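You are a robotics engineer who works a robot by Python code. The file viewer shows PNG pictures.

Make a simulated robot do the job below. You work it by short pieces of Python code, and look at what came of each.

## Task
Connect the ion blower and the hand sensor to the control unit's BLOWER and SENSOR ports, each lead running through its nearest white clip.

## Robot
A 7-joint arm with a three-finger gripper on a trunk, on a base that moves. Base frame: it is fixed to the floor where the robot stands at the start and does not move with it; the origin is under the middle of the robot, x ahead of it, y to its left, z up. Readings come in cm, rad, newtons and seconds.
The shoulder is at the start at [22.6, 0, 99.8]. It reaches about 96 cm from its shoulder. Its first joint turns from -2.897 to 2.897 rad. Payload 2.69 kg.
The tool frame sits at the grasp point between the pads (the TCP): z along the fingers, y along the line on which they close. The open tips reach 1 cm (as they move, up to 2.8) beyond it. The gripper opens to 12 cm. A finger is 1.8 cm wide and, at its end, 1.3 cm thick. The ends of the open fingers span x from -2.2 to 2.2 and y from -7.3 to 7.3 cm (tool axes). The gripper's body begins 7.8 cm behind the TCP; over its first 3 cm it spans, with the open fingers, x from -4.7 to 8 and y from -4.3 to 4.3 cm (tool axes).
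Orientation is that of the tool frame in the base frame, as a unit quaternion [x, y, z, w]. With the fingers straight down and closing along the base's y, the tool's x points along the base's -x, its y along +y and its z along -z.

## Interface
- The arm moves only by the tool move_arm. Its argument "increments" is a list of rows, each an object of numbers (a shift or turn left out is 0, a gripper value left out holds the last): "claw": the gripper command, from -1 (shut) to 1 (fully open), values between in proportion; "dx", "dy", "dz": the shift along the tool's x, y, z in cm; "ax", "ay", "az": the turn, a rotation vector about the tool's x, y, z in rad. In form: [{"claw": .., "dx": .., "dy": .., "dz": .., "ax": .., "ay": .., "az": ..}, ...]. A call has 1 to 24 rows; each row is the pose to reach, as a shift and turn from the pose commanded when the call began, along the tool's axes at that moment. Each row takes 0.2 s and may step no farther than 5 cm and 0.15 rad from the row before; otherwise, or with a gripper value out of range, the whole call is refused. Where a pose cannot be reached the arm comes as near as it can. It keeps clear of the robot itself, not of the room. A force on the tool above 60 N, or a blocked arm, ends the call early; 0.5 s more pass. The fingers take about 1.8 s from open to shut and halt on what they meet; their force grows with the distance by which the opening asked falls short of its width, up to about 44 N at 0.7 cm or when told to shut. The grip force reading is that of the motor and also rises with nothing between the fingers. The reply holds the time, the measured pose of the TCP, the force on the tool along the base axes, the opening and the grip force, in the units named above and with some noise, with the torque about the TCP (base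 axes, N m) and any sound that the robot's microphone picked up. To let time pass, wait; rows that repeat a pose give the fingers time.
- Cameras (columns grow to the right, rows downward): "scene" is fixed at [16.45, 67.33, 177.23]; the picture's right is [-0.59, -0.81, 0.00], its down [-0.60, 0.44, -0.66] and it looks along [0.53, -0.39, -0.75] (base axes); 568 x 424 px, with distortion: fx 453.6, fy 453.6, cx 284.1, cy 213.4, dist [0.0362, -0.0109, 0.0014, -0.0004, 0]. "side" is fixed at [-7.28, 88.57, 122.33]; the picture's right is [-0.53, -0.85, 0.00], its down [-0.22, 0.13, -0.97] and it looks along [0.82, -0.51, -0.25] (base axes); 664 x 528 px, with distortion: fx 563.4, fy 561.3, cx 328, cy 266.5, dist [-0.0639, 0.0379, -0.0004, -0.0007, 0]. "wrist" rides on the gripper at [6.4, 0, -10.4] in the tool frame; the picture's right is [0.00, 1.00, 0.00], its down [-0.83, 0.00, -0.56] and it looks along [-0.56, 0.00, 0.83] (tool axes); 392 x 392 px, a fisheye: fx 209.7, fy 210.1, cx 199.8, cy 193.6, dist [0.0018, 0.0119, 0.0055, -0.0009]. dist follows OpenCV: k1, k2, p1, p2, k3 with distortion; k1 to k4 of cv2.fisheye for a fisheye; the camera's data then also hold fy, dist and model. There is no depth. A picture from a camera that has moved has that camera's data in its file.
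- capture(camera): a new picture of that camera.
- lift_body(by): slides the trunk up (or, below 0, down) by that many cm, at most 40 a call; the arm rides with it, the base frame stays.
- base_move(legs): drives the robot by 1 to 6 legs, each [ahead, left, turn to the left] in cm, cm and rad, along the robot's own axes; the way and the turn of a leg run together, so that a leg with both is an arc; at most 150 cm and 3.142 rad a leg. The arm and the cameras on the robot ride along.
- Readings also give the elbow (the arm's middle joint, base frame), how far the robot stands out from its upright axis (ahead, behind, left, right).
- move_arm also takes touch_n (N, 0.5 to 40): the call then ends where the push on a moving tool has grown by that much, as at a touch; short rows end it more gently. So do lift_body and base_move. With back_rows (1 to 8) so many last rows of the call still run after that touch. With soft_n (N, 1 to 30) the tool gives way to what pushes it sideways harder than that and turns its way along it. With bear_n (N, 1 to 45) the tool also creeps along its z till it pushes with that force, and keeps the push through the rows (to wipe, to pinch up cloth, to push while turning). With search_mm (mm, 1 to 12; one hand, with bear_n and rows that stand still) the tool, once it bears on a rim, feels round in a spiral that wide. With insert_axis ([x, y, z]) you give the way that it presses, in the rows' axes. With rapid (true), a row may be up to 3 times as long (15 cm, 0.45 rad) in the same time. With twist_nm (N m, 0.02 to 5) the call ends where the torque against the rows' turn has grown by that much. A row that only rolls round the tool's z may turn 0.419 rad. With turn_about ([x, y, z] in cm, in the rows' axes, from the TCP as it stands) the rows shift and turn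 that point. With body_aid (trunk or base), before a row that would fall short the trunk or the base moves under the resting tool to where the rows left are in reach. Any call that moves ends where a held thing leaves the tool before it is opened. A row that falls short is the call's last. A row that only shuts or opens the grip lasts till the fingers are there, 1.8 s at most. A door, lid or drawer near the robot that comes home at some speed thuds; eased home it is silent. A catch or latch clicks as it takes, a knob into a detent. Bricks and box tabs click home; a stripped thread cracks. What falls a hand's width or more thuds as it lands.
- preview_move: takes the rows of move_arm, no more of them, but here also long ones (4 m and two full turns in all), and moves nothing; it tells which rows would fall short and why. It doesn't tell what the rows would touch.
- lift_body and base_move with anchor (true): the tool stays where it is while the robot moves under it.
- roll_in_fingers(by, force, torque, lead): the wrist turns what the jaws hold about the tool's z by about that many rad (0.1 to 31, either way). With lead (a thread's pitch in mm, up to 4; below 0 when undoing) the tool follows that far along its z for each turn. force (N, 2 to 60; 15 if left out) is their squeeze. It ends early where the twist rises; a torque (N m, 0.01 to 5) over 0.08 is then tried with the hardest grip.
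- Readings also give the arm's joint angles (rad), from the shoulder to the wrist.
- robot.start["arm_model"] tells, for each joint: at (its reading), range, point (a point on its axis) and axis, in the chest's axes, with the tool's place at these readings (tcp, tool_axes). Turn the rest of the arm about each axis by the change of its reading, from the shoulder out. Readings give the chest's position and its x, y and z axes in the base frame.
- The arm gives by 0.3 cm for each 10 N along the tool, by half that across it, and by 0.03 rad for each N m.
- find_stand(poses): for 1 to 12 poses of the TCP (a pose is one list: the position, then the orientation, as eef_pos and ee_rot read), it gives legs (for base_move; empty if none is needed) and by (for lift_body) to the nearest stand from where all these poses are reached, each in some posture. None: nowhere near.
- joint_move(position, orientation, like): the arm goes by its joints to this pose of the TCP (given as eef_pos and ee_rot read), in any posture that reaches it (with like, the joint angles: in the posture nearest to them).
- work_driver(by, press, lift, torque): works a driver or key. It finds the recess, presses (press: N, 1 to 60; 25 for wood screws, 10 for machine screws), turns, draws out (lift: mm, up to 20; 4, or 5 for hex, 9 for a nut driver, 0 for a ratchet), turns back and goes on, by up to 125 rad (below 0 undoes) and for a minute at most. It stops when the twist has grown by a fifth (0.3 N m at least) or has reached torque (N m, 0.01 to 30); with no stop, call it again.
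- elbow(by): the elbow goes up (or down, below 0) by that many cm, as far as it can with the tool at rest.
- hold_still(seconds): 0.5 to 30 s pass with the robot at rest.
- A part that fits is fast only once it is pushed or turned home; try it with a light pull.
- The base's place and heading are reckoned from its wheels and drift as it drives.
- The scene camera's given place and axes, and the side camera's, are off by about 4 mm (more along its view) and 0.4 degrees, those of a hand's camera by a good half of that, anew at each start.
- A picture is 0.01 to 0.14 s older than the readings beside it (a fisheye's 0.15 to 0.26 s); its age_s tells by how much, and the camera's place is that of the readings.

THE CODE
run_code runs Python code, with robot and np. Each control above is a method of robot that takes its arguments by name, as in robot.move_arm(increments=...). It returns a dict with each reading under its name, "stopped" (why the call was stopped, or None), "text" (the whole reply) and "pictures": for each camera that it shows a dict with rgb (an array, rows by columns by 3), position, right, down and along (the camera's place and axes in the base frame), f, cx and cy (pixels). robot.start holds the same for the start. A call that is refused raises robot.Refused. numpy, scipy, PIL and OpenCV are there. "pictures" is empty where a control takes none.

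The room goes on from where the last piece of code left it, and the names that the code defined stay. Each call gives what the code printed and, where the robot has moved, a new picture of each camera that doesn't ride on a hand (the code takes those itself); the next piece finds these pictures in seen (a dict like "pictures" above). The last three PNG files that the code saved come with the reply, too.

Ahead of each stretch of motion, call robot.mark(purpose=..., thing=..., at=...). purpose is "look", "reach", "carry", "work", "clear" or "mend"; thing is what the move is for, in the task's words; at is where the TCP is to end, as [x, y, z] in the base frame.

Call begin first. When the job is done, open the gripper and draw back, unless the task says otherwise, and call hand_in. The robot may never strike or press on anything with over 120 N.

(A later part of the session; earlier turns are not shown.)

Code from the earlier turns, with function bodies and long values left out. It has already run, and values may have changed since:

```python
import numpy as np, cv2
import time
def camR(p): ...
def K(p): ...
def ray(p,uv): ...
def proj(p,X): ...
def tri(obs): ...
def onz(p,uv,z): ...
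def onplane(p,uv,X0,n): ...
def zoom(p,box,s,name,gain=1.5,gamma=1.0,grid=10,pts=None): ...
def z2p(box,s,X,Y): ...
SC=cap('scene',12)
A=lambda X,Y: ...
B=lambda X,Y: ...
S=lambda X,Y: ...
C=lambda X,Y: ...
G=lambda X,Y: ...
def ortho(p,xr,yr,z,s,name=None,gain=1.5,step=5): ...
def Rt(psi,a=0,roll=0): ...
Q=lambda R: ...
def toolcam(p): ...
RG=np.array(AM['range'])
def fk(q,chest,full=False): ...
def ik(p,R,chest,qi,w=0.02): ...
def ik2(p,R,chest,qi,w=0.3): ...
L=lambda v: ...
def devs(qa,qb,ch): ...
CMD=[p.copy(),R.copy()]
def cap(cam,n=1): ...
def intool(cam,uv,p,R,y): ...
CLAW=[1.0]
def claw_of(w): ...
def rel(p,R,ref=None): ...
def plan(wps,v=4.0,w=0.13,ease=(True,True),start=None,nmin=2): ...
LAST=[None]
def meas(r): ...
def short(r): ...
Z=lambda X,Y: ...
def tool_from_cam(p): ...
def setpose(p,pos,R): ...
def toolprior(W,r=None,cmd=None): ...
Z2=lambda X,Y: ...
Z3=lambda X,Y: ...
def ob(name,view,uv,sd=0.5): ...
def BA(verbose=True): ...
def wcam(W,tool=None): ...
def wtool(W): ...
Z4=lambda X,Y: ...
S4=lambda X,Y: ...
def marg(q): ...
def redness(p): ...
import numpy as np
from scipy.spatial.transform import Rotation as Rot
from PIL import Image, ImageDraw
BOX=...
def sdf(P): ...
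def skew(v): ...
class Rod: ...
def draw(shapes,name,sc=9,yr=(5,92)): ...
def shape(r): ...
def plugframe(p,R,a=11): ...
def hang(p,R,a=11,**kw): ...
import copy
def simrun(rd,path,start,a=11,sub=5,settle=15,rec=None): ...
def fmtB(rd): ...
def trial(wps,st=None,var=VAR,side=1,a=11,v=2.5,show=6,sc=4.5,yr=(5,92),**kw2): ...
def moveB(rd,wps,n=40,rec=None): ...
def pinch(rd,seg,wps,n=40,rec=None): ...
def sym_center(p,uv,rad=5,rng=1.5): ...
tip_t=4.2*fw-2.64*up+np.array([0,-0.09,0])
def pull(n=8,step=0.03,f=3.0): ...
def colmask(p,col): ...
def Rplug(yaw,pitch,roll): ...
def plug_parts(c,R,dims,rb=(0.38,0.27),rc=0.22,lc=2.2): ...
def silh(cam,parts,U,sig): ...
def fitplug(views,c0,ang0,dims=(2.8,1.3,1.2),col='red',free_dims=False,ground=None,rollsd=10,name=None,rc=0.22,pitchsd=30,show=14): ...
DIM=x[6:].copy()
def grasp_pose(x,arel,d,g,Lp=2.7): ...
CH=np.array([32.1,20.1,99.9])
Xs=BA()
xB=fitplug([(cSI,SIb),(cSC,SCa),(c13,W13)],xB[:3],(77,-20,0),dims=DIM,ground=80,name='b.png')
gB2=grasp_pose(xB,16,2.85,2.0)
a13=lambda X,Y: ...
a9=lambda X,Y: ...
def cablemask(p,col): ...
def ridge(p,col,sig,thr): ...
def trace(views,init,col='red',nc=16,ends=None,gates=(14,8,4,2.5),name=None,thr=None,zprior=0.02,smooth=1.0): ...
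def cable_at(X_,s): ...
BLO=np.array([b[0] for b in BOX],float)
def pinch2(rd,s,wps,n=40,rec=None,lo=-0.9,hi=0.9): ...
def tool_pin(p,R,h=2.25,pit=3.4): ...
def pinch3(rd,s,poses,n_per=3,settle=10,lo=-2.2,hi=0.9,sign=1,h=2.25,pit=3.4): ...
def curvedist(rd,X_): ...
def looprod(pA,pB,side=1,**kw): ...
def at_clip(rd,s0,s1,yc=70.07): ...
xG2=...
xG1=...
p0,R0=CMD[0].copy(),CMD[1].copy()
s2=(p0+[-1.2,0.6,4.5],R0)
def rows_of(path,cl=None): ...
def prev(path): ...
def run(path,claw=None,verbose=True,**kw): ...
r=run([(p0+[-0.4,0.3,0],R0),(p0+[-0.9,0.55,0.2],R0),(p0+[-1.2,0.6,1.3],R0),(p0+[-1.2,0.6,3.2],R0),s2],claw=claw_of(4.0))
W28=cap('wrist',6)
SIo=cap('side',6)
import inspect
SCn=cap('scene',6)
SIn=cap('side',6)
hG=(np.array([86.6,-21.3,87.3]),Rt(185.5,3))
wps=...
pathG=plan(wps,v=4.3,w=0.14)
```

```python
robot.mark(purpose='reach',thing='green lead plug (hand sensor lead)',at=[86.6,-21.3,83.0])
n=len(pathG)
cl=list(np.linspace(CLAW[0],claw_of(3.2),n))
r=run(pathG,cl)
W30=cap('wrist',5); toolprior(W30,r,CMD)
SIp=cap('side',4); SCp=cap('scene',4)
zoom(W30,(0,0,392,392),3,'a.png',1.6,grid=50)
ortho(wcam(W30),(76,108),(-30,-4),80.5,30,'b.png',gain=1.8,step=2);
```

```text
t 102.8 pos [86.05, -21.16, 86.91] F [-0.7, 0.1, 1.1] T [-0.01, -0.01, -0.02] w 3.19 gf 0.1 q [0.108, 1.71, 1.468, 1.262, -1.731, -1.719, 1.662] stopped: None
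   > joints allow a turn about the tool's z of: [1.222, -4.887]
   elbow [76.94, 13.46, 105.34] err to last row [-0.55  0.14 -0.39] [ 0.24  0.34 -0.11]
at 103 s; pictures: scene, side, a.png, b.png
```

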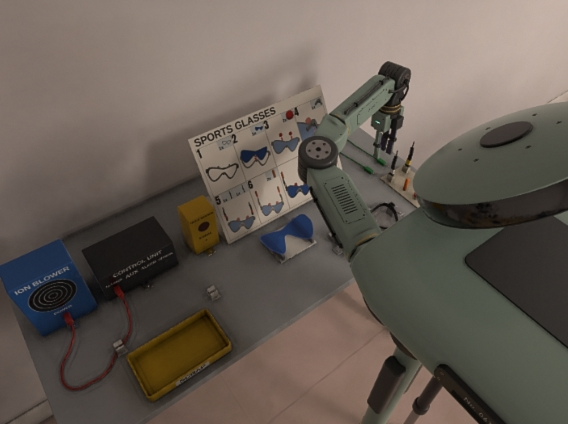

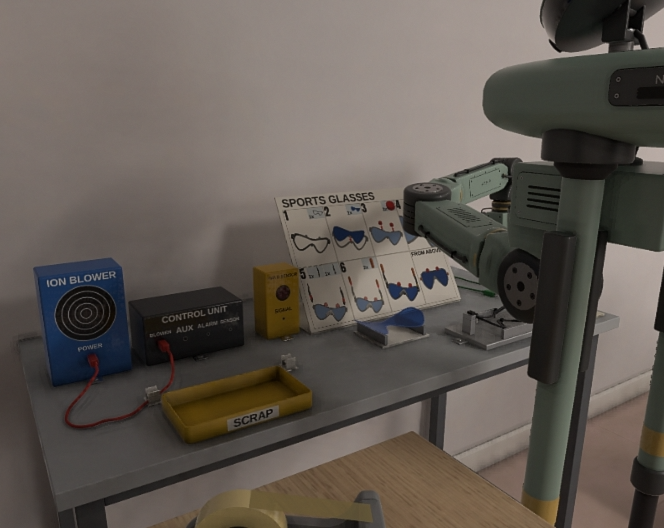

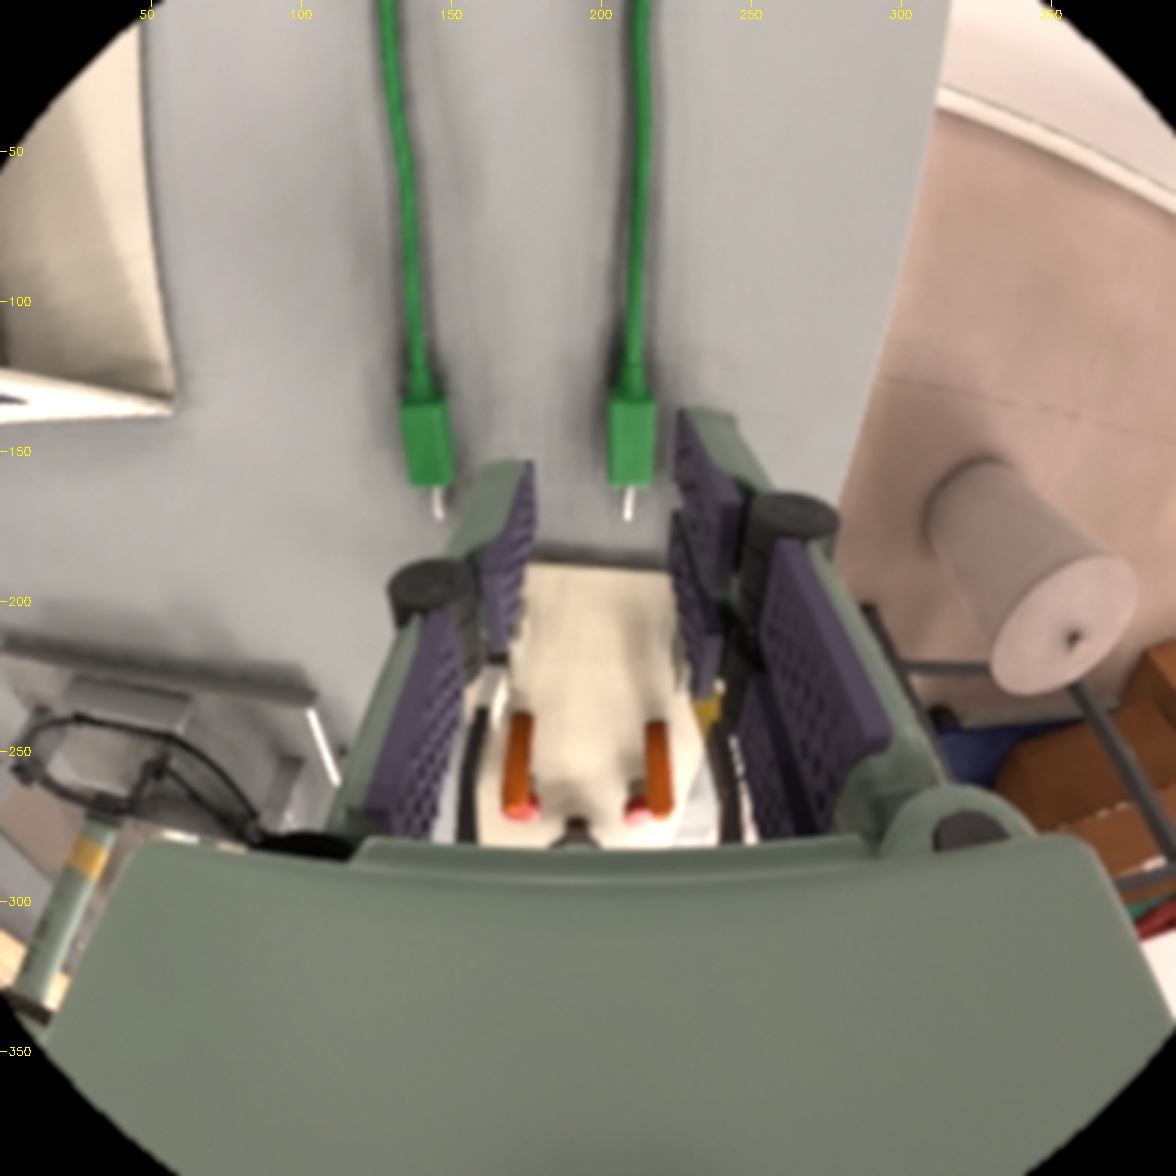

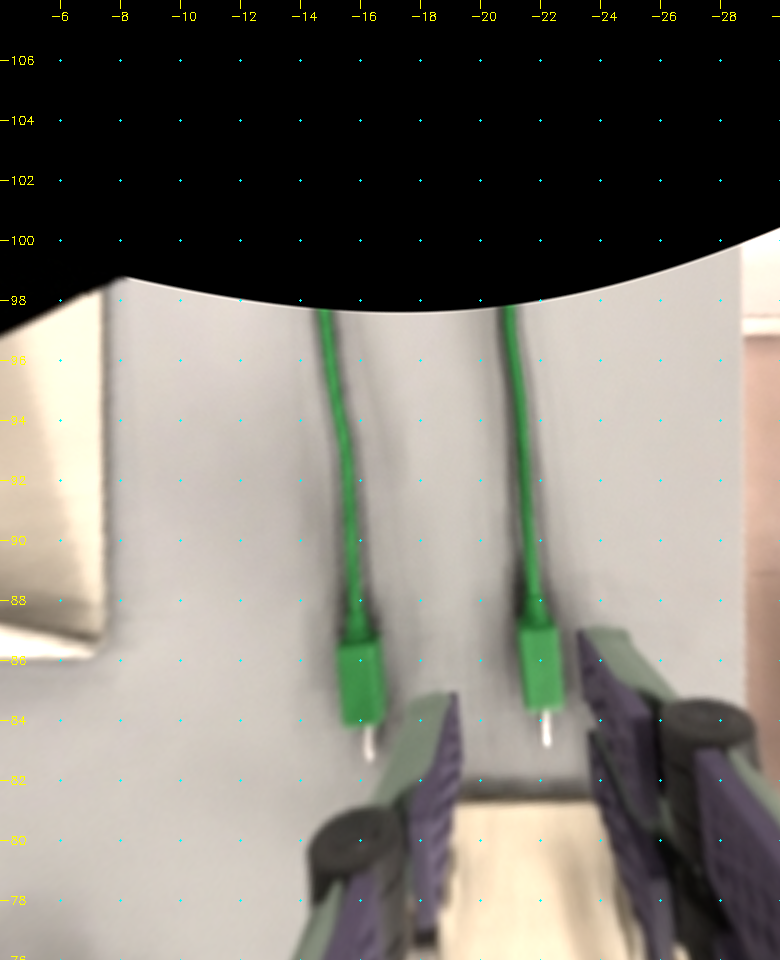

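```python
print(tool_from_cam(W30)[0], meas(r)[0], W30['sd'], W30['rsd'])
W30=cap('wrist',12); toolprior(W30,r,None)
a_,b_=tool_from_cam(W30); print(a_, np.degrees(Rot.from_matrix(b_@CMD[1].T).as_rotvec()), W30['sd'],W30['rsd'])
W30['tool']=(a_,b_)
c30=wcam(W30)
xG2n=fitplug([(c30,W30)],np.array([85.7,-22.0,80.5]),(185,0,0),dims=(2.5,1.25,1.05),col='green',free_dims=True,ground=80.0,name='a.png',rc=0.25,pitchsd=2,rollsd=2)
xG1n=fitplug([(c30,W30)],np.array([85.2,-16.0,80.5]),(185,0,0),dims=(2.5,1.25,1.05),col='green',free_dims=True,ground=80.0,name='b.png',rc=0.25,pitchsd=2,rollsd=2)
print(xG2n,xG1n,xB)
zoom(W30,(185,105,235,185),12,'c.png',1.4,grid=10)
```

```text
[ 86.11 -21.13  87.07] [ 86.05 -21.16  86.91] [0. 0. 0.] [0. 0. 0.]
[ 86.11 -21.13  87.07] [ 0.26  0.44 -0.05] [0. 0. 0.] [0. 0. 0.]
[ 86.16 -21.83  80.97 185.35   3.44  -2.94   2.42   1.15   1.73] [ 85.37 -16.01  80.62 184.6   -1.75   0.21   2.61   1.13   1.16] [ 68.6   77.42  80.94  78.27 -19.35  -0.     2.69   1.28   1.11]
at 103 s; pictures: a.png, b.png, c.png
```

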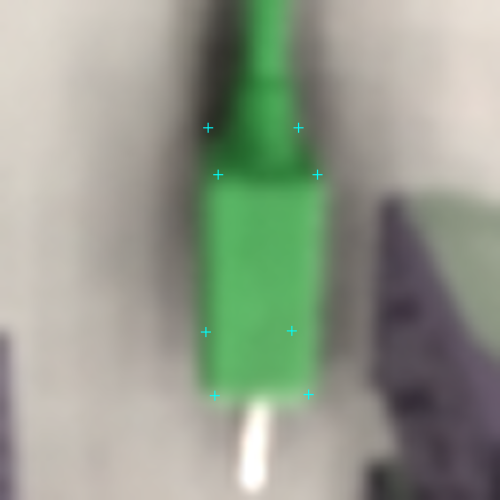

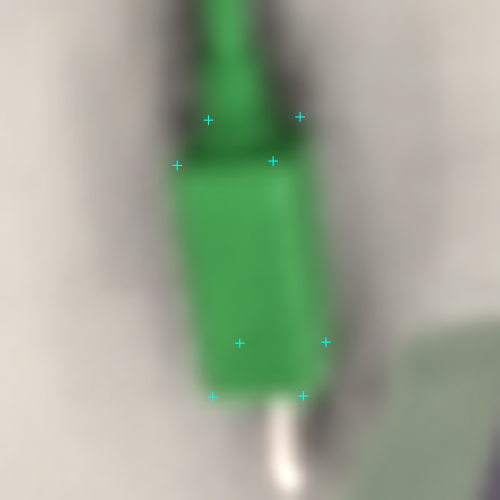

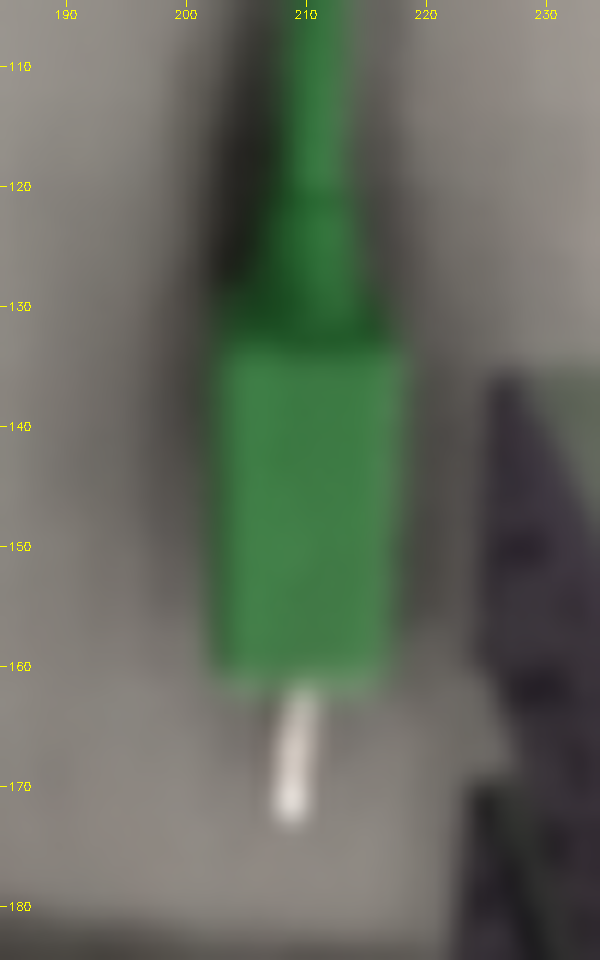

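```python
W30['tool']=((a_+meas(r)[0])/2,Rot.from_matrix([b_,meas(r)[1]]).mean().as_matrix()); c30=wcam(W30)
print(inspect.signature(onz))
for zt in (81.0,81.1):
    cs=np.array([onz(c30,u,zt) for u in [(202.6,133.6),(218.3,133.6),(202.2,161.7),(216.3,161.7)]]).reshape(4,3)
    print(cs, 'L',np.linalg.norm(cs[:2].mean(0)-cs[2:].mean(0)),'W',np.linalg.norm(cs[0]-cs[1]),np.linalg.norm(cs[2]-cs[3]),'c',cs.mean(0))
    d=cs[2:].mean(0)-cs[:2].mean(0); print(np.degrees(np.arctan2(d[1],d[0])))
print(onz(c30,(208.7,173),80.55),onz(c30,(209.6,162),80.55),onz(c30,(210.5,121),80.55),onz(c30,(211,110),80.4))
print(gB2, DIM)
```

```text
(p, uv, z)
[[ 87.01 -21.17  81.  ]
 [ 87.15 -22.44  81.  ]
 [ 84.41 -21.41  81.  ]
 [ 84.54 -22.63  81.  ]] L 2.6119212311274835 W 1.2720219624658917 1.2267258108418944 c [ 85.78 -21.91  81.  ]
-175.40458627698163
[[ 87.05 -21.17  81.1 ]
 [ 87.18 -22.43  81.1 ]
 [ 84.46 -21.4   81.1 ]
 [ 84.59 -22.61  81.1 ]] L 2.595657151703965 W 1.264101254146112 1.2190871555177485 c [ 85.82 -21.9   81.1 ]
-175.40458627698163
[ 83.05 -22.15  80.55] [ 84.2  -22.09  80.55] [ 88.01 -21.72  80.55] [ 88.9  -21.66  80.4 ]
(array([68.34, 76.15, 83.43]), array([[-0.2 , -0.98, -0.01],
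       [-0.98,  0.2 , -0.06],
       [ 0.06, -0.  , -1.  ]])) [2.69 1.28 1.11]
at 103 s; pictures: none, as the robot has not moved
```

```python
CMD[0],CMD[1]=W30['tool'][0].copy(),W30['tool'][1].copy()
xG2m=np.array([85.82,-21.9,80.55,185.0,0,0])
gG2=grasp_pose(xG2m,3,2.55,2.5,Lp=2.6); print(gG2[0])
robot.mark(purpose='reach',thing='green lead plug (hand sensor lead)',at=L(gG2[0]))
pth=plan([(gG2[0]+[0,0,1.8],gG2[1]),gG2],v=0.9,w=0.05)
print(len(pth))
r=run(pth,claw_of(2.6),touch_n=5)
print(r['text'])
```

```text
[ 87.2  -21.78  83.05]
7
t 105.0 pos [87.34, -21.88, 83.3] F [-0.1, -0.1, -0.2] T [0.01, 0.04, 0.0] w 2.61 gf 0.0 q [0.127, 1.662, 1.511, 1.222, -1.688, -1.663, 1.705] stopped: None
   > joints allow a turn about the tool's z of: [1.222, -4.712]
   elbow [77.46, 12.43, 103.32] err to last row [ 0.14 -0.1   0.25] [-0.11  0.09 -0.18]
time: 105.0
eef_pos: [87.34, -21.88, 83.3]
ee_rot: [0.999, 0.042, -0.027, 0.002]
wrist_force: [-0.1, -0.1, -0.2]
wrist_torque: [0.01, 0.04, 0.0]
grip_width: 2.61
gripper_force: 0.0
joint angles: [0.127, 1.662, 1.511, 1.222, -1.688, -1.663, 1.705]
elbow: [77.46, 12.43, 103.32]
joints allow a turn about the tool's z of: [1.222, -4.712]
trunk travel left (down, up): [-57.7, 3.6]
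robot x, y, heading: [19.55, 20.19, 0.007]
stands out: [77.0, 30.6, 30.6, 46.8]
chest position: [32.25, 20.25, 100.05]
chest axes: [[1.0, 0.0053, -0.0001], [-0.0053, 1.0, 0.0001], [0.0001, -0.0001, 1.0]]
at 105 s; pictures: scene, side
```

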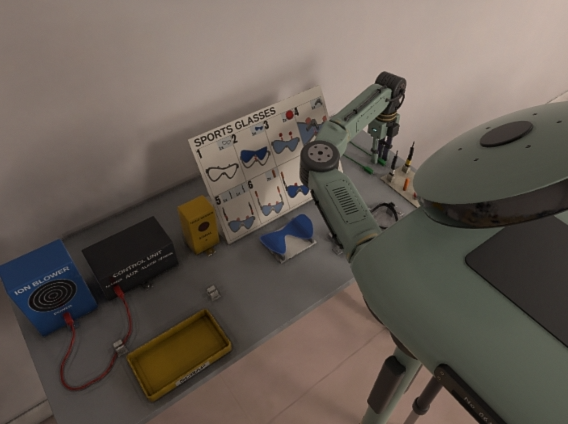

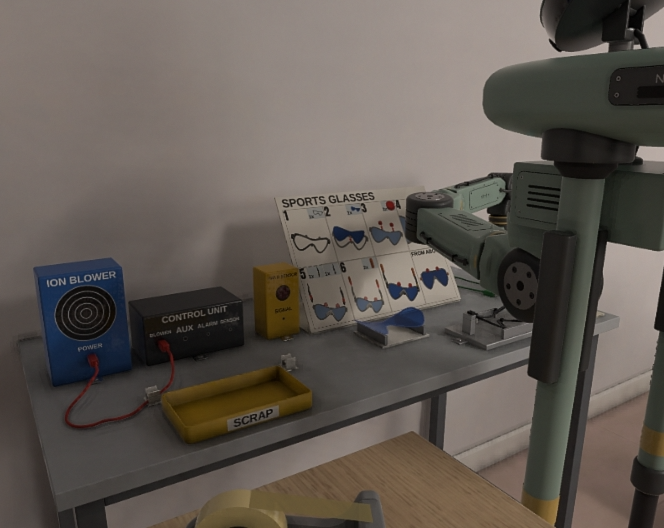

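```python
W31=cap('wrist',6); toolprior(W31,r,CMD); print(W31['tool'][0],tool_from_cam(W31)[0])
zoom(W31,(130,70,280,220),7,'a.png',1.5,grid=10)
```

```text
[ 87.27 -21.88  83.23] [ 87.27 -21.98  83.33]
at 105 s; pictures: a.png
```

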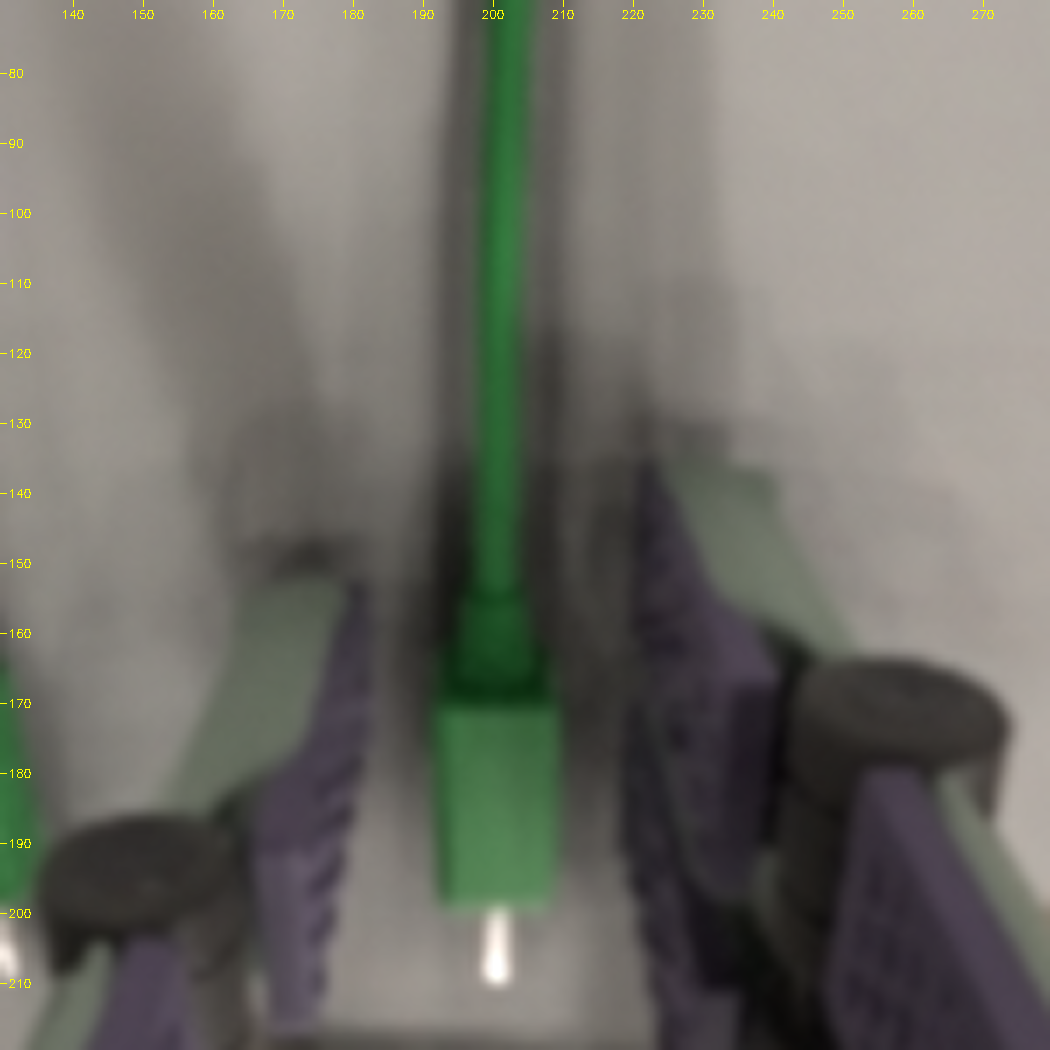

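```python
c31=wcam(W31); tp,tR=W31['tool']
cs=np.array([onz(c31,u,81.1) for u in [(192.2,170.2),(209.4,170.2),(192.6,199.2),(208.4,199.2)]]).reshape(4,3)
print(cs); print((cs-tp)@tR); print(np.linalg.norm(cs[0]-cs[1]),np.linalg.norm(cs[2]-cs[3]))
print(SIp['position'], seen['scene']['position'], SC['position'])
```

```text
[[ 86.99 -21.31  81.1 ]
 [ 87.09 -22.47  81.1 ]
 [ 84.5  -21.51  81.1 ]
 [ 84.6  -22.68  81.1 ]]
[[-0.11 -0.59  2.13]
 [-0.11  0.57  2.14]
 [-2.61 -0.61  2.27]
 [-2.61  0.56  2.27]]
1.1635782584163135 1.1777949554862703
[ -7.28  88.57 122.33] [ 16.45  67.33 177.23] [ 16.45  67.33 177.23]
at 105 s; pictures: none, as the robot has not moved
```

```python
CMD[0],CMD[1]=W31['tool'][0].copy(),W31['tool'][1].copy()
gp=(CMD[0]+[0,0,-0.2],CMD[1])
r=run([gp,gp,gp],[claw_of(1.8),-1,-1])
W32=cap('wrist',6); toolprior(W32,r,CMD); print(W32['tool'][0],tool_from_cam(W32)[0])
zoom(W32,(130,70,280,220),7,'a.png',1.5,grid=10)
```

```text
t 106.1 pos [87.34, -21.81, 83.05] F [0.2, -0.4, -0.3] T [0.01, -0.02, 0.02] w 1.35 gf 44.0 q [0.127, 1.658, 1.513, 1.222, -1.686, -1.662, 1.703] stopped: None
   > mean force: [0.0, -0.4, 0.53]
   > joints allow a turn about the tool's z of: [1.222, -4.712]
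   elbow [77.45, 12.57, 103.14] err to last row [0.07 0.07 0.02] [-0.04  0.05 -0.13]
[ 87.31 -21.87  83.08] [ 87.33 -21.91  83.15]
at 106 s; pictures: scene, side, a.png
```

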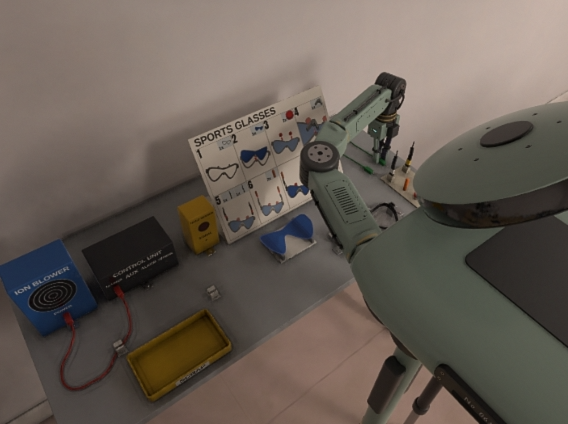

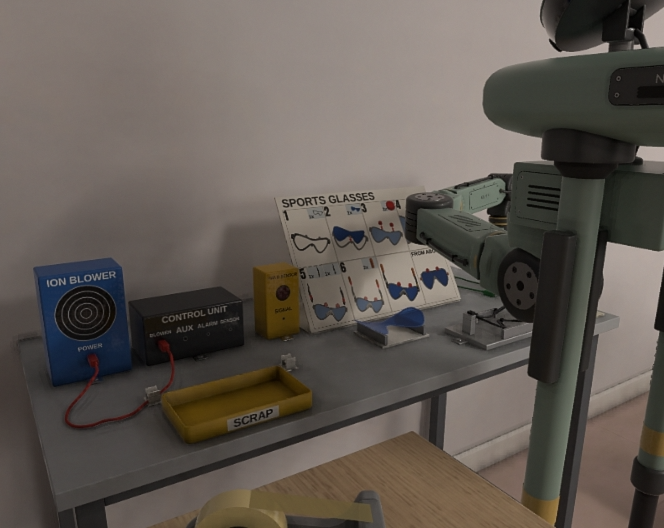

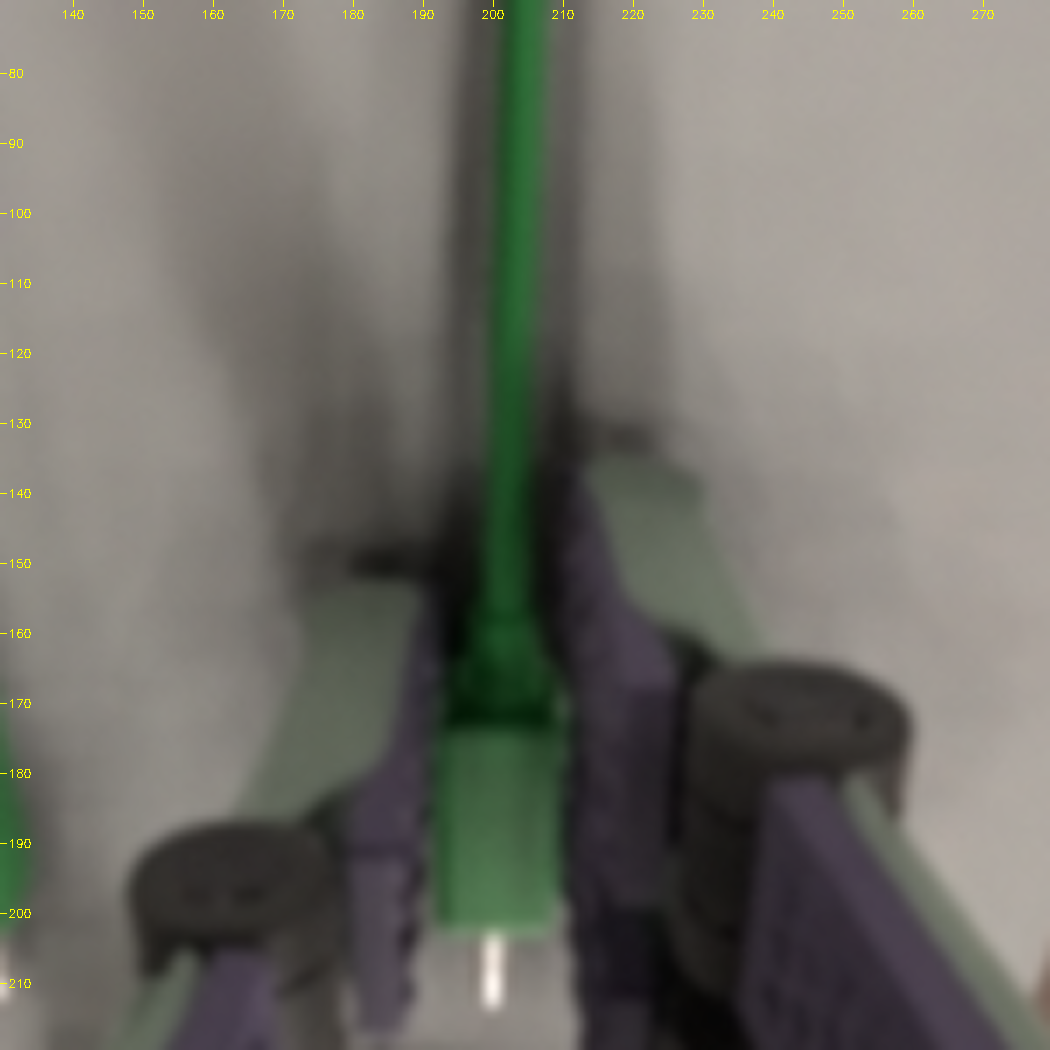

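```python
c32=wcam(W32); tp,tR=W32['tool']
for nm,u,z in [('tip',(199.9,213.4),80.55),('front top',(200.2,202.5),81.1),('rear top',(200.9,173.4),81.1),('boot end',(201.6,157.5),80.6)]:
    X_=onz(c32,u,z).reshape(3); print(nm,X_,(X_-tp)@tR)
print('red tip_t',tip_t)
rd=Rod(side=-1,lam=4.3,mu=0.4)
print({k:(v if np.isscalar(v) else getattr(v,'shape',type(v))) for k,v in rd.__dict__.items()})
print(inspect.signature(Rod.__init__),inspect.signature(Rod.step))
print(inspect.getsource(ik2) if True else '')
```

```text
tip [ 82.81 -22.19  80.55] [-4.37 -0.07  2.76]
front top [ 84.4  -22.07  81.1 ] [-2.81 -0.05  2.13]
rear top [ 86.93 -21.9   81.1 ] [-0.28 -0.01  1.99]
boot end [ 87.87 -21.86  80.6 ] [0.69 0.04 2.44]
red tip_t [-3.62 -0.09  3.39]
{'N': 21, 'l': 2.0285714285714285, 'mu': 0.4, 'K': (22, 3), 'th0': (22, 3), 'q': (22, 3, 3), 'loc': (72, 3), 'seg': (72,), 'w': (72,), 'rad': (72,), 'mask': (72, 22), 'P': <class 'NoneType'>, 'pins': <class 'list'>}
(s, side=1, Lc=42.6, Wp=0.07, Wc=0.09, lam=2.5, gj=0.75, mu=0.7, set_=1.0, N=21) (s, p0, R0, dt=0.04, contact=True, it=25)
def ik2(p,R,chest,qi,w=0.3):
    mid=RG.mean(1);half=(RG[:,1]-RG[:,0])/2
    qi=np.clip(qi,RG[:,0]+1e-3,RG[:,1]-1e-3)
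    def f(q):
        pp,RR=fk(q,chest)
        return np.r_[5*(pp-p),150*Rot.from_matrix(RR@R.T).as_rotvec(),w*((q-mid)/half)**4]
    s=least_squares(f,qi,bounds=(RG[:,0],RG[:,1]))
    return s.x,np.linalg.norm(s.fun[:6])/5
at 106 s; pictures: none, as the robot has not moved
```

```python
def lying(st,a=3,**kw):
    rd=Rod(side=-1,**kw); rd.q=Rot.from_rotvec(Rod(side=-1,N=rd.N,Lc=rd.N*rd.l).th0).as_matrix()
    p0,R0=plugframe(*st,a); rd.p0=p0; rd.R0=R0; rd.R,rd.x,_=rd.fk(rd.q)
    for i in range(15): rd.step(p0,R0)
    return rd
ST=(CMD[0].copy(),CMD[1].copy())
t0=time.time(); rd=lying(ST,lam=4.3,mu=0.4); print(time.time()-t0, fmtB(rd)); sh=shape(rd); print(type(sh),np.array(sh).shape); print(np.array(sh)[::2].round(1))
print(np.array(BLO).shape)
def reach(path,q=None,show=False):
    q=np.array(LAST[0]['joint angles']) if q is None else q; ch=np.array(LAST[0]['chest position']) if 'chest position' in LAST[0] else CH
    out=[]
    for p_,R_ in path:
        q,e=ik2(np.array(p_),R_,ch,q); m=np.minimum(q-RG[:,0],RG[:,1]-q); out.append((e,m.min(),m.argmin()))
        if show: print(np.round(p_,1),q.round(2),round(e,2))
    return np.array(out)
print(RG.T, LAST[0].keys())
```

```text
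0.10333895683288574 [ 84.6 -15.4  80.6] yaw -175 pitch 1 roll -0
<class 'numpy.ndarray'> (23, 3)
[[ 86.6 -21.9  80.4]
 [ 90.7 -21.6  80.3]
 [ 94.7 -21.2  80.3]
 [ 98.7 -20.9  80.3]
 [102.8 -20.5  80.3]
 [105.6 -17.9  80.3]
 [104.2 -14.4  80.3]
 [100.2 -14.   80.3]
 [ 96.1 -14.4  80.3]
 [ 92.1 -14.7  80.3]
 [ 88.1 -15.1  80.5]
 [ 82.9 -15.5  80.6]]
(13, 3)
[[-2.86 -1.15 -2.57  0.03 -2.86 -2.01 -3.  ]
 [ 2.86  2.16  2.57  2.57  2.86  2.01  3.  ]] dict_keys(['stopped', 'text', 'time', 'eef_pos', 'ee_rot', 'wrist_force', 'mean force', 'wrist_torque', 'grip_width', 'gripper_force', 'joint angles', 'elbow', "joints allow a turn about the tool's z of", 'trunk travel left (down, up)', 'robot x, y, heading', 'stands out', 'chest position', 'chest axes', 'pictures'])
at 106 s; pictures: none, as the robot has not moved
```

```python
def dense(sh,k=4):
    t=np.linspace(0,len(sh)-1,(len(sh)-1)*k+1); return np.stack([np.interp(t,np.arange(len(sh)),sh[:,i]) for i in range(3)],1)
def dbox(P_,lo,hi): return np.linalg.norm(np.maximum(np.maximum(np.array(lo)-P_,P_-np.array(hi)),0),axis=1).min()
def dboard(P_):
    o=np.array([85.6,0,80]);u=np.array([14.4,0,26.]);Lb=np.linalg.norm(u);u/=Lb
    s_=np.clip((P_-o)@u,0,Lb); y=np.clip(P_[:,1],-7.3,35); Qn=o+np.outer(s_,u); Qn[:,1]=y
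    return np.linalg.norm(P_-Qn,axis=1).min()
def clear(rec):
    P_=np.vstack([dense(s_) for s_ in rec])
    return dict(temple=round(dbox(P_,(77.3,-25.9,80),(78.7,-17.7,91.7)),1),plate=round(dbox(P_,(68,-27,80),(81.2,-16.3,81)),1),board=round(dboard(P_),1),fixt=round(dbox(P_,(61,-10.5,80),(72.5,10.8,85.5)),1),lens=round(dbox(P_,(72.4,12,80),(83,28,84.5)),1),sens=round(dbox(P_,(87.8,36.6,80),(94,43.8,93.7)),1),tray=round(dbox(P_,(59.4,50,80),(70.8,69.8,82.7)),1),clip=round(dbox(P_,(73.7,45.2,80),(75.7,47.2,81.9)),1),xmin=round(P_[:,0].min(),1),ymin=round(P_[:,1].min(),1))
def draw2(rec,sc=5,xr=(55,112),yr=(-32,70),zr=(78,140)):
    Wd=int((yr[1]-yr[0])*sc);H=int((xr[1]-xr[0])*sc); im=np.full((H,Wd,3),235,np.uint8)
    T=lambda p:(int((yr[1]-p[1])*sc),int((xr[1]-p[0])*sc))
    for lo,hi in list(BOX)+[((68,-27,80),(81.2,-16.3,81))]: cv2.rectangle(im,T(lo),T(hi),(120,120,120),1)
    for p in [(78,-18.4),(78,-25.2)]: cv2.circle(im,T(p),3,(0,0,0),-1)
    H2=int((zr[1]-zr[0])*sc);W2_=int((xr[1]-xr[0])*sc); im2=np.full((H2,W2_,3),245,np.uint8); T2=lambda p:(int((p[0]-xr[0])*sc),int((zr[1]-p[2])*sc))
    cv2.line(im2,T2((55,0,80)),T2((112,0,80)),(0,0,0),1); cv2.line(im2,T2((78,0,80)),T2((78,0,91.7)),(0,0,0),2); cv2.line(im2,T2((85.6,0,80)),T2((100,0,106)),(150,150,150),1)
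    for k,s_ in enumerate(rec):
        c=k/max(1,len(rec)-1); col=(int(255*c),int(150*(1-c)),int(255*(1-c)))
        for I,TT in ((im,T),(im2,T2)):
            cv2.polylines(I,[np.array([TT(p) for p in s_],np.int32)],False,col,1,cv2.LINE_AA); cv2.line(I,TT(s_[-2]),TT(s_[-1]),col,3); cv2.circle(I,TT(s_[0]),2,col,-1)
    h=max(H,H2); pad=lambda I:np.pad(I,((0,h-I.shape[0]),(0,0),(0,0)),constant_values=255)
    return np.hstack([pad(im),pad(im2)])
VG=[dict(lam=4.5,mu=0.4),dict(lam=3.8,mu=0.3,set_=0.8),dict(lam=5.2,mu=0.5,Wp=0.05)]
def trialG(wps,v=4.0,w=0.14,var=VG,name='a.png',every=2,st=None,rds0=None,**kw):
    st=st or ST; path=plan(wps,v=v,w=w,start=st); rc_=reach(path); print('rows',len(path),'max err',rc_[:,0].max().round(2),'min margin',rc_[:,1].min().round(2),'joint',rc_[rc_[:,1].argmin(),2],'at',rc_[:,1].argmin())
    ims=[];rds=[]
    for j,k_ in enumerate(var):
        rd=lying(st,**k_) if rds0 is None else copy.deepcopy(rds0[j]); rec=[shape(rd)]; simrun(rd,path,st,a=3,rec=rec); print('  ',fmtB(rd),clear(rec)); ims.append(draw2(rec[::every]+rec[-1:],**kw)); rds.append(rd)
    Image.fromarray(np.vstack(ims)).save(name); return path,rds
wA=[((88,-21.5,88),Rt(185,3)),((90,-20,100),Rt(-160,3)),((90,-18,113),Rt(-110,12)),((88,-15,125),Rt(-60,28)),((85,-11,134),Rt(-30,42)),((81,0,136),Rt(-15,48))]
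pA,rdsA=trialG(wA)
```

```text
rows 26 max err 2.38 min margin 0.0 joint 1.0 at 22
   [80.5 -2.1 92.6] yaw -89 pitch -85 roll 98 {'temple': np.float64(4.6), 'plate': np.float64(1.8), 'board': np.float64(1.5), 'fixt': np.float64(8.8), 'lens': np.float64(12.9), 'sens': np.float64(36.8), 'tray': np.float64(50.7), 'clip': np.float64(45.5), 'xmin': np.float64(79.6), 'ymin': np.float64(-21.9)}
   [81.5 -1.5 91.6] yaw -69 pitch -87 roll 123 {'temple': np.float64(4.5), 'plate': np.float64(1.8), 'board': np.float64(3.1), 'fixt': np.float64(8.2), 'lens': np.float64(12.2), 'sens': np.float64(36.5), 'tray': np.float64(50.2), 'clip': np.float64(45.0), 'xmin': np.float64(79.4), 'ymin': np.float64(-21.9)}
   [79.9 -3.1 93.4] yaw -92 pitch -82 roll 90 {'temple': np.float64(4.6), 'plate': np.float64(1.8), 'board': np.float64(0.7), 'fixt': np.float64(9.1), 'lens': np.float64(13.8), 'sens': np.float64(37.3), 'tray': np.float64(51.4), 'clip': np.float64(46.3), 'xmin': np.float64(79.4), 'ymin': np.float64(-21.9)}
at 106 s; pictures: a.png
```

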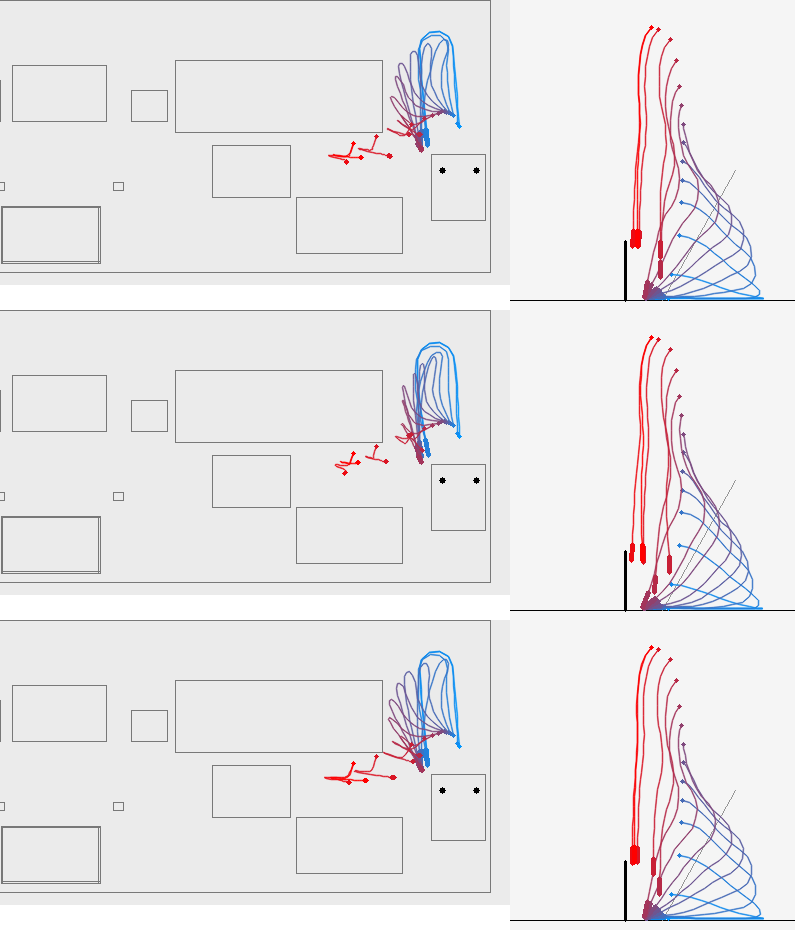

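```python
wB=[((88,-21.7,88),Rt(185,3)),((89,-22,100),Rt(-165,3)),((88.5,-21.5,113),Rt(-125,10)),((86,-18,125),Rt(-75,30)),((83,-13,133),Rt(-45,50)),((80,-2,135),Rt(-25,58))]
pB_,rdsB=trialG(wB)
reach(pB_[::2],show=True); prev(pB_)
```

```text
rows 26 max err 0.0 min margin 0.0 joint 5.0 at 10
   [79.8 -4.1 91.8] yaw -102 pitch -86 roll 96 {'temple': np.float64(4.5), 'plate': np.float64(1.8), 'board': np.float64(6.4), 'fixt': np.float64(8.4), 'lens': np.float64(14.9), 'sens': np.float64(39.3), 'tray': np.float64(53.1), 'clip': np.float64(47.9), 'xmin': np.float64(79.6), 'ymin': np.float64(-24.5)}
   [80.5 -3.9 90.9] yaw -91 pitch -87 roll 111 {'temple': np.float64(4.6), 'plate': np.float64(1.8), 'board': np.float64(6.1), 'fixt': np.float64(8.1), 'lens': np.float64(13.9), 'sens': np.float64(38.5), 'tray': np.float64(52.3), 'clip': np.float64(47.0), 'xmin': np.float64(79.8), 'ymin': np.float64(-23.6)}
   [79.3 -4.8 92.5] yaw -103 pitch -83 roll 92 {'temple': np.float64(3.4), 'plate': np.float64(1.8), 'board': np.float64(6.2), 'fixt': np.float64(8.3), 'lens': np.float64(16.0), 'sens': np.float64(39.3), 'tray': np.float64(54.0), 'clip': np.float64(48.9), 'xmin': np.float64(79.1), 'ymin': np.float64(-24.7)}
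[ 87.5 -21.8  84.5] [ 0.12  1.73  1.58  1.22 -1.78 -1.62  1.71] 0.0
[ 88.4 -21.8  91.4] [ 0.15  1.82  1.54  1.11 -1.83 -1.72  1.72] 0.0
[ 89.  -22.   99.1] [ 0.23  1.92  1.51  0.92 -1.87 -1.83  1.69] 0.0
[ 88.9 -21.9 105.1] [ 0.29  1.99  1.48  0.75 -1.9  -1.92  1.5 ] 0.0
[ 88.7 -21.7 109.9] [ 0.35  2.04  1.45  0.59 -1.9  -1.98  1.3 ] 0.0
[ 88.4 -21.4 114.1] [ 0.38  2.09  1.4   0.49 -1.89 -2.01  1.08] 0.0
[ 87.9 -20.7 117.8] [ 0.26  2.08  1.16  0.65 -1.81 -1.97  0.73] 0.0
[ 87.1 -19.6 121.1] [ 0.15  2.06  1.01  0.83 -1.77 -1.91  0.39] 0.0
[ 86.2 -18.3 124.4] [ 0.07  2.05  0.89  0.98 -1.71 -1.87  0.07] 0.0
[ 85.1 -16.7 128.1] [-0.    2.04  0.77  1.16 -1.59 -1.83 -0.21] 0.0
[ 83.8 -14.6 131.8] [-0.07  2.05  0.69  1.32 -1.46 -1.81 -0.47] 0.0
[ 82.1 -10.2 133.9] [-0.19  2.09  0.64  1.5  -1.39 -1.84 -0.73] 0.0
[ 80.4  -3.5 134.9] [-0.4   2.13  0.58  1.66 -1.42 -1.86 -0.89] 0.0
every row is in reach
at 106 s; pictures: scene, side, a.png
```

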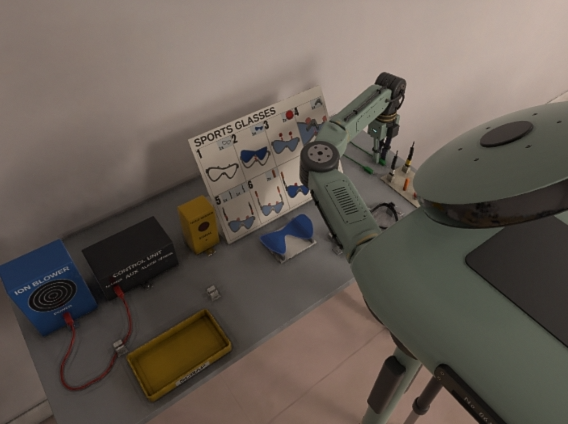

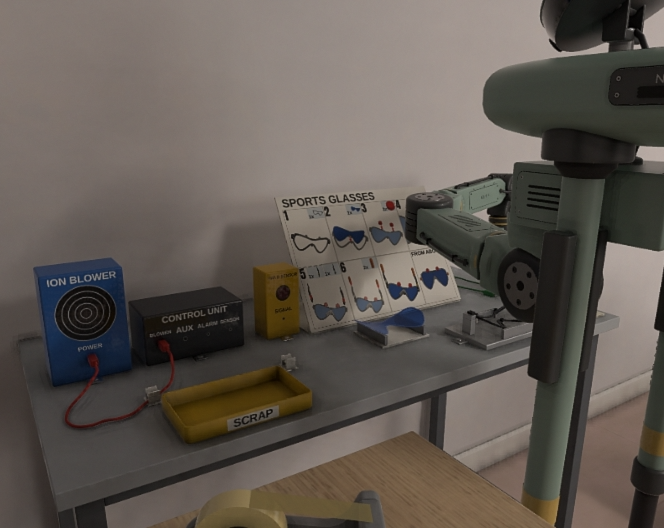

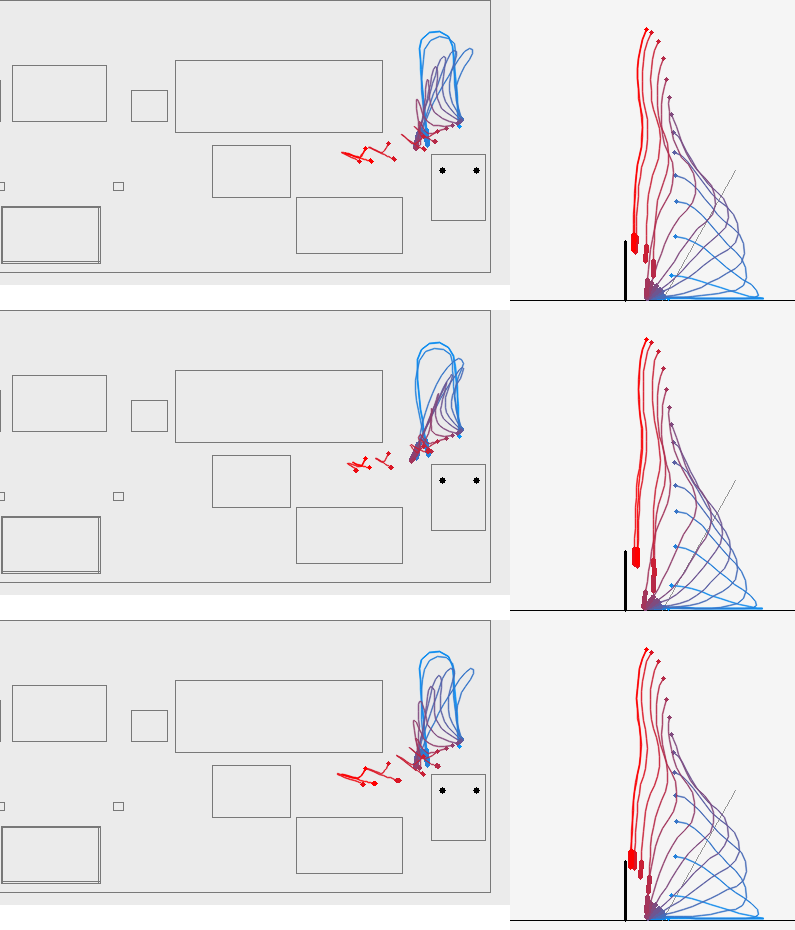

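```python
def psia(R_): 
    z=R_[:,2]; y=R_[:,1]; psi=np.degrees(np.arctan2(-y[0],y[1])); f=np.array([np.cos(np.radians(psi)),np.sin(np.radians(psi)),0]); return round(psi,1),round(np.degrees(np.arctan2(z@f,-z[2])),1)
for nm in ['w1','w1s','w2','so']:
    v_=globals()[nm]
    try: print(nm,[(np.round(p_,1).tolist(),psia(R_)) for p_,R_ in v_])
    except Exception as e: print(nm,v_)
print(Xs.keys() if hasattr(Xs,'keys') else Xs)
print({k:np.round(v,2) for k,v in Xs.items() if k.lower() in ('sensor','signal','blower','power')})
```

```text
w1 [([64.0, 79.3, 129.8], (np.float64(38.0), np.float64(50.0))), ([69.8, 80.2, 126.5], (np.float64(35.0), np.float64(54.0))), ([71.2, 78.3, 121.0], (np.float64(28.0), np.float64(46.0))), ([72.3, 72.5, 112.0], (np.float64(16.0), np.float64(31.0)))]
w1s [([62.0, 78.8, 129.8], (np.float64(38.0), np.float64(50.0))), ([67.8, 79.7, 126.5], (np.float64(35.0), np.float64(54.0))), ([69.2, 77.8, 121.0], (np.float64(28.0), np.float64(46.0))), ([72.3, 72.5, 112.0], (np.float64(16.0), np.float64(31.0)))]
w2 [([75.3, 65.5, 98.0], (np.float64(8.0), np.float64(15.0))), ([78.3, 64.7, 88.6], (np.float64(0.3), np.float64(11.0))), ([80.8, 64.7, 86.5], (np.float64(0.3), np.float64(11.0)))]
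so (array([80.8, 64.7, 86.5]), array([[-0.98, -0.01,  0.19],
       [-0.01,  1.  ,  0.  ],
       [-0.19,  0.  , -0.98]]))
dict_keys(['ALARM', 'AUX', 'A_tf', 'A_tr', 'BLOWER', 'SENSOR', 'bl_bl', 'bl_br', 'bl_tr', 'board_l', 'board_r', 'cu_bl', 'cu_br', 'cu_tr', 'eye', 'f1', 'f2', 'f3', 'f4', 'fan', 'fix', 'gr1_c', 'gr2_c', 'lensplate', 'power', 'red1_tip', 'red2_tip', 'se_bl', 'se_br', 'se_tl', 'signal'])
{'BLOWER': array([87.65, 64.82, 83.85]), 'SENSOR': array([87.74, 51.66, 83.85]), 'power': array([87.58, 76.66, 83.84]), 'signal': array([87.79, 40.29, 83.84])}
at 106 s; pictures: none, as the robot has not moved
```

```python
preS=((81.4,51.66,86.45),Rt(1.6,3))
wC=wB[:-1]+[((79.5,-1,134.5),Rt(-25,58)),((76,18,134),Rt(-15,58)),((73,33,131),Rt(-15,55)),((72.5,36,124),Rt(-15,48)),((73.5,41,112),Rt(-10,31)),((76,49,98),Rt(-4,13)),((79.2,51.5,88.6),Rt(1.6,3)),preS]
pC,rdsC=trialG(wC,every=3)
```

```text
rows 47 max err 0.0 min margin 0.0 joint 5.0 at 9
   [71.1 41.  80.6] yaw -79 pitch -1 roll 1 {'temple': np.float64(4.5), 'plate': np.float64(1.8), 'board': np.float64(6.4), 'fixt': np.float64(5.9), 'lens': np.float64(2.6), 'sens': np.float64(9.8), 'tray': np.float64(0.0), 'clip': np.float64(3.3), 'xmin': np.float64(63.3), 'ymin': np.float64(-24.5)}
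   [70.7 42.4 80.6] yaw -74 pitch -0 roll 0 {'temple': np.float64(4.6), 'plate': np.float64(1.8), 'board': np.float64(6.2), 'fixt': np.float64(6.1), 'lens': np.float64(2.3), 'sens': np.float64(9.8), 'tray': np.float64(0.0), 'clip': np.float64(3.6), 'xmin': np.float64(63.7), 'ymin': np.float64(-23.6)}
   [70.9 40.4 80.6] yaw -81 pitch -3 roll 1 {'temple': np.float64(3.3), 'plate': np.float64(1.8), 'board': np.float64(6.2), 'fixt': np.float64(5.9), 'lens': np.float64(3.0), 'sens': np.float64(9.8), 'tray': np.float64(0.0), 'clip': np.float64(3.5), 'xmin': np.float64(63.1), 'ymin': np.float64(-24.6)}
at 106 s; pictures: a.png
```

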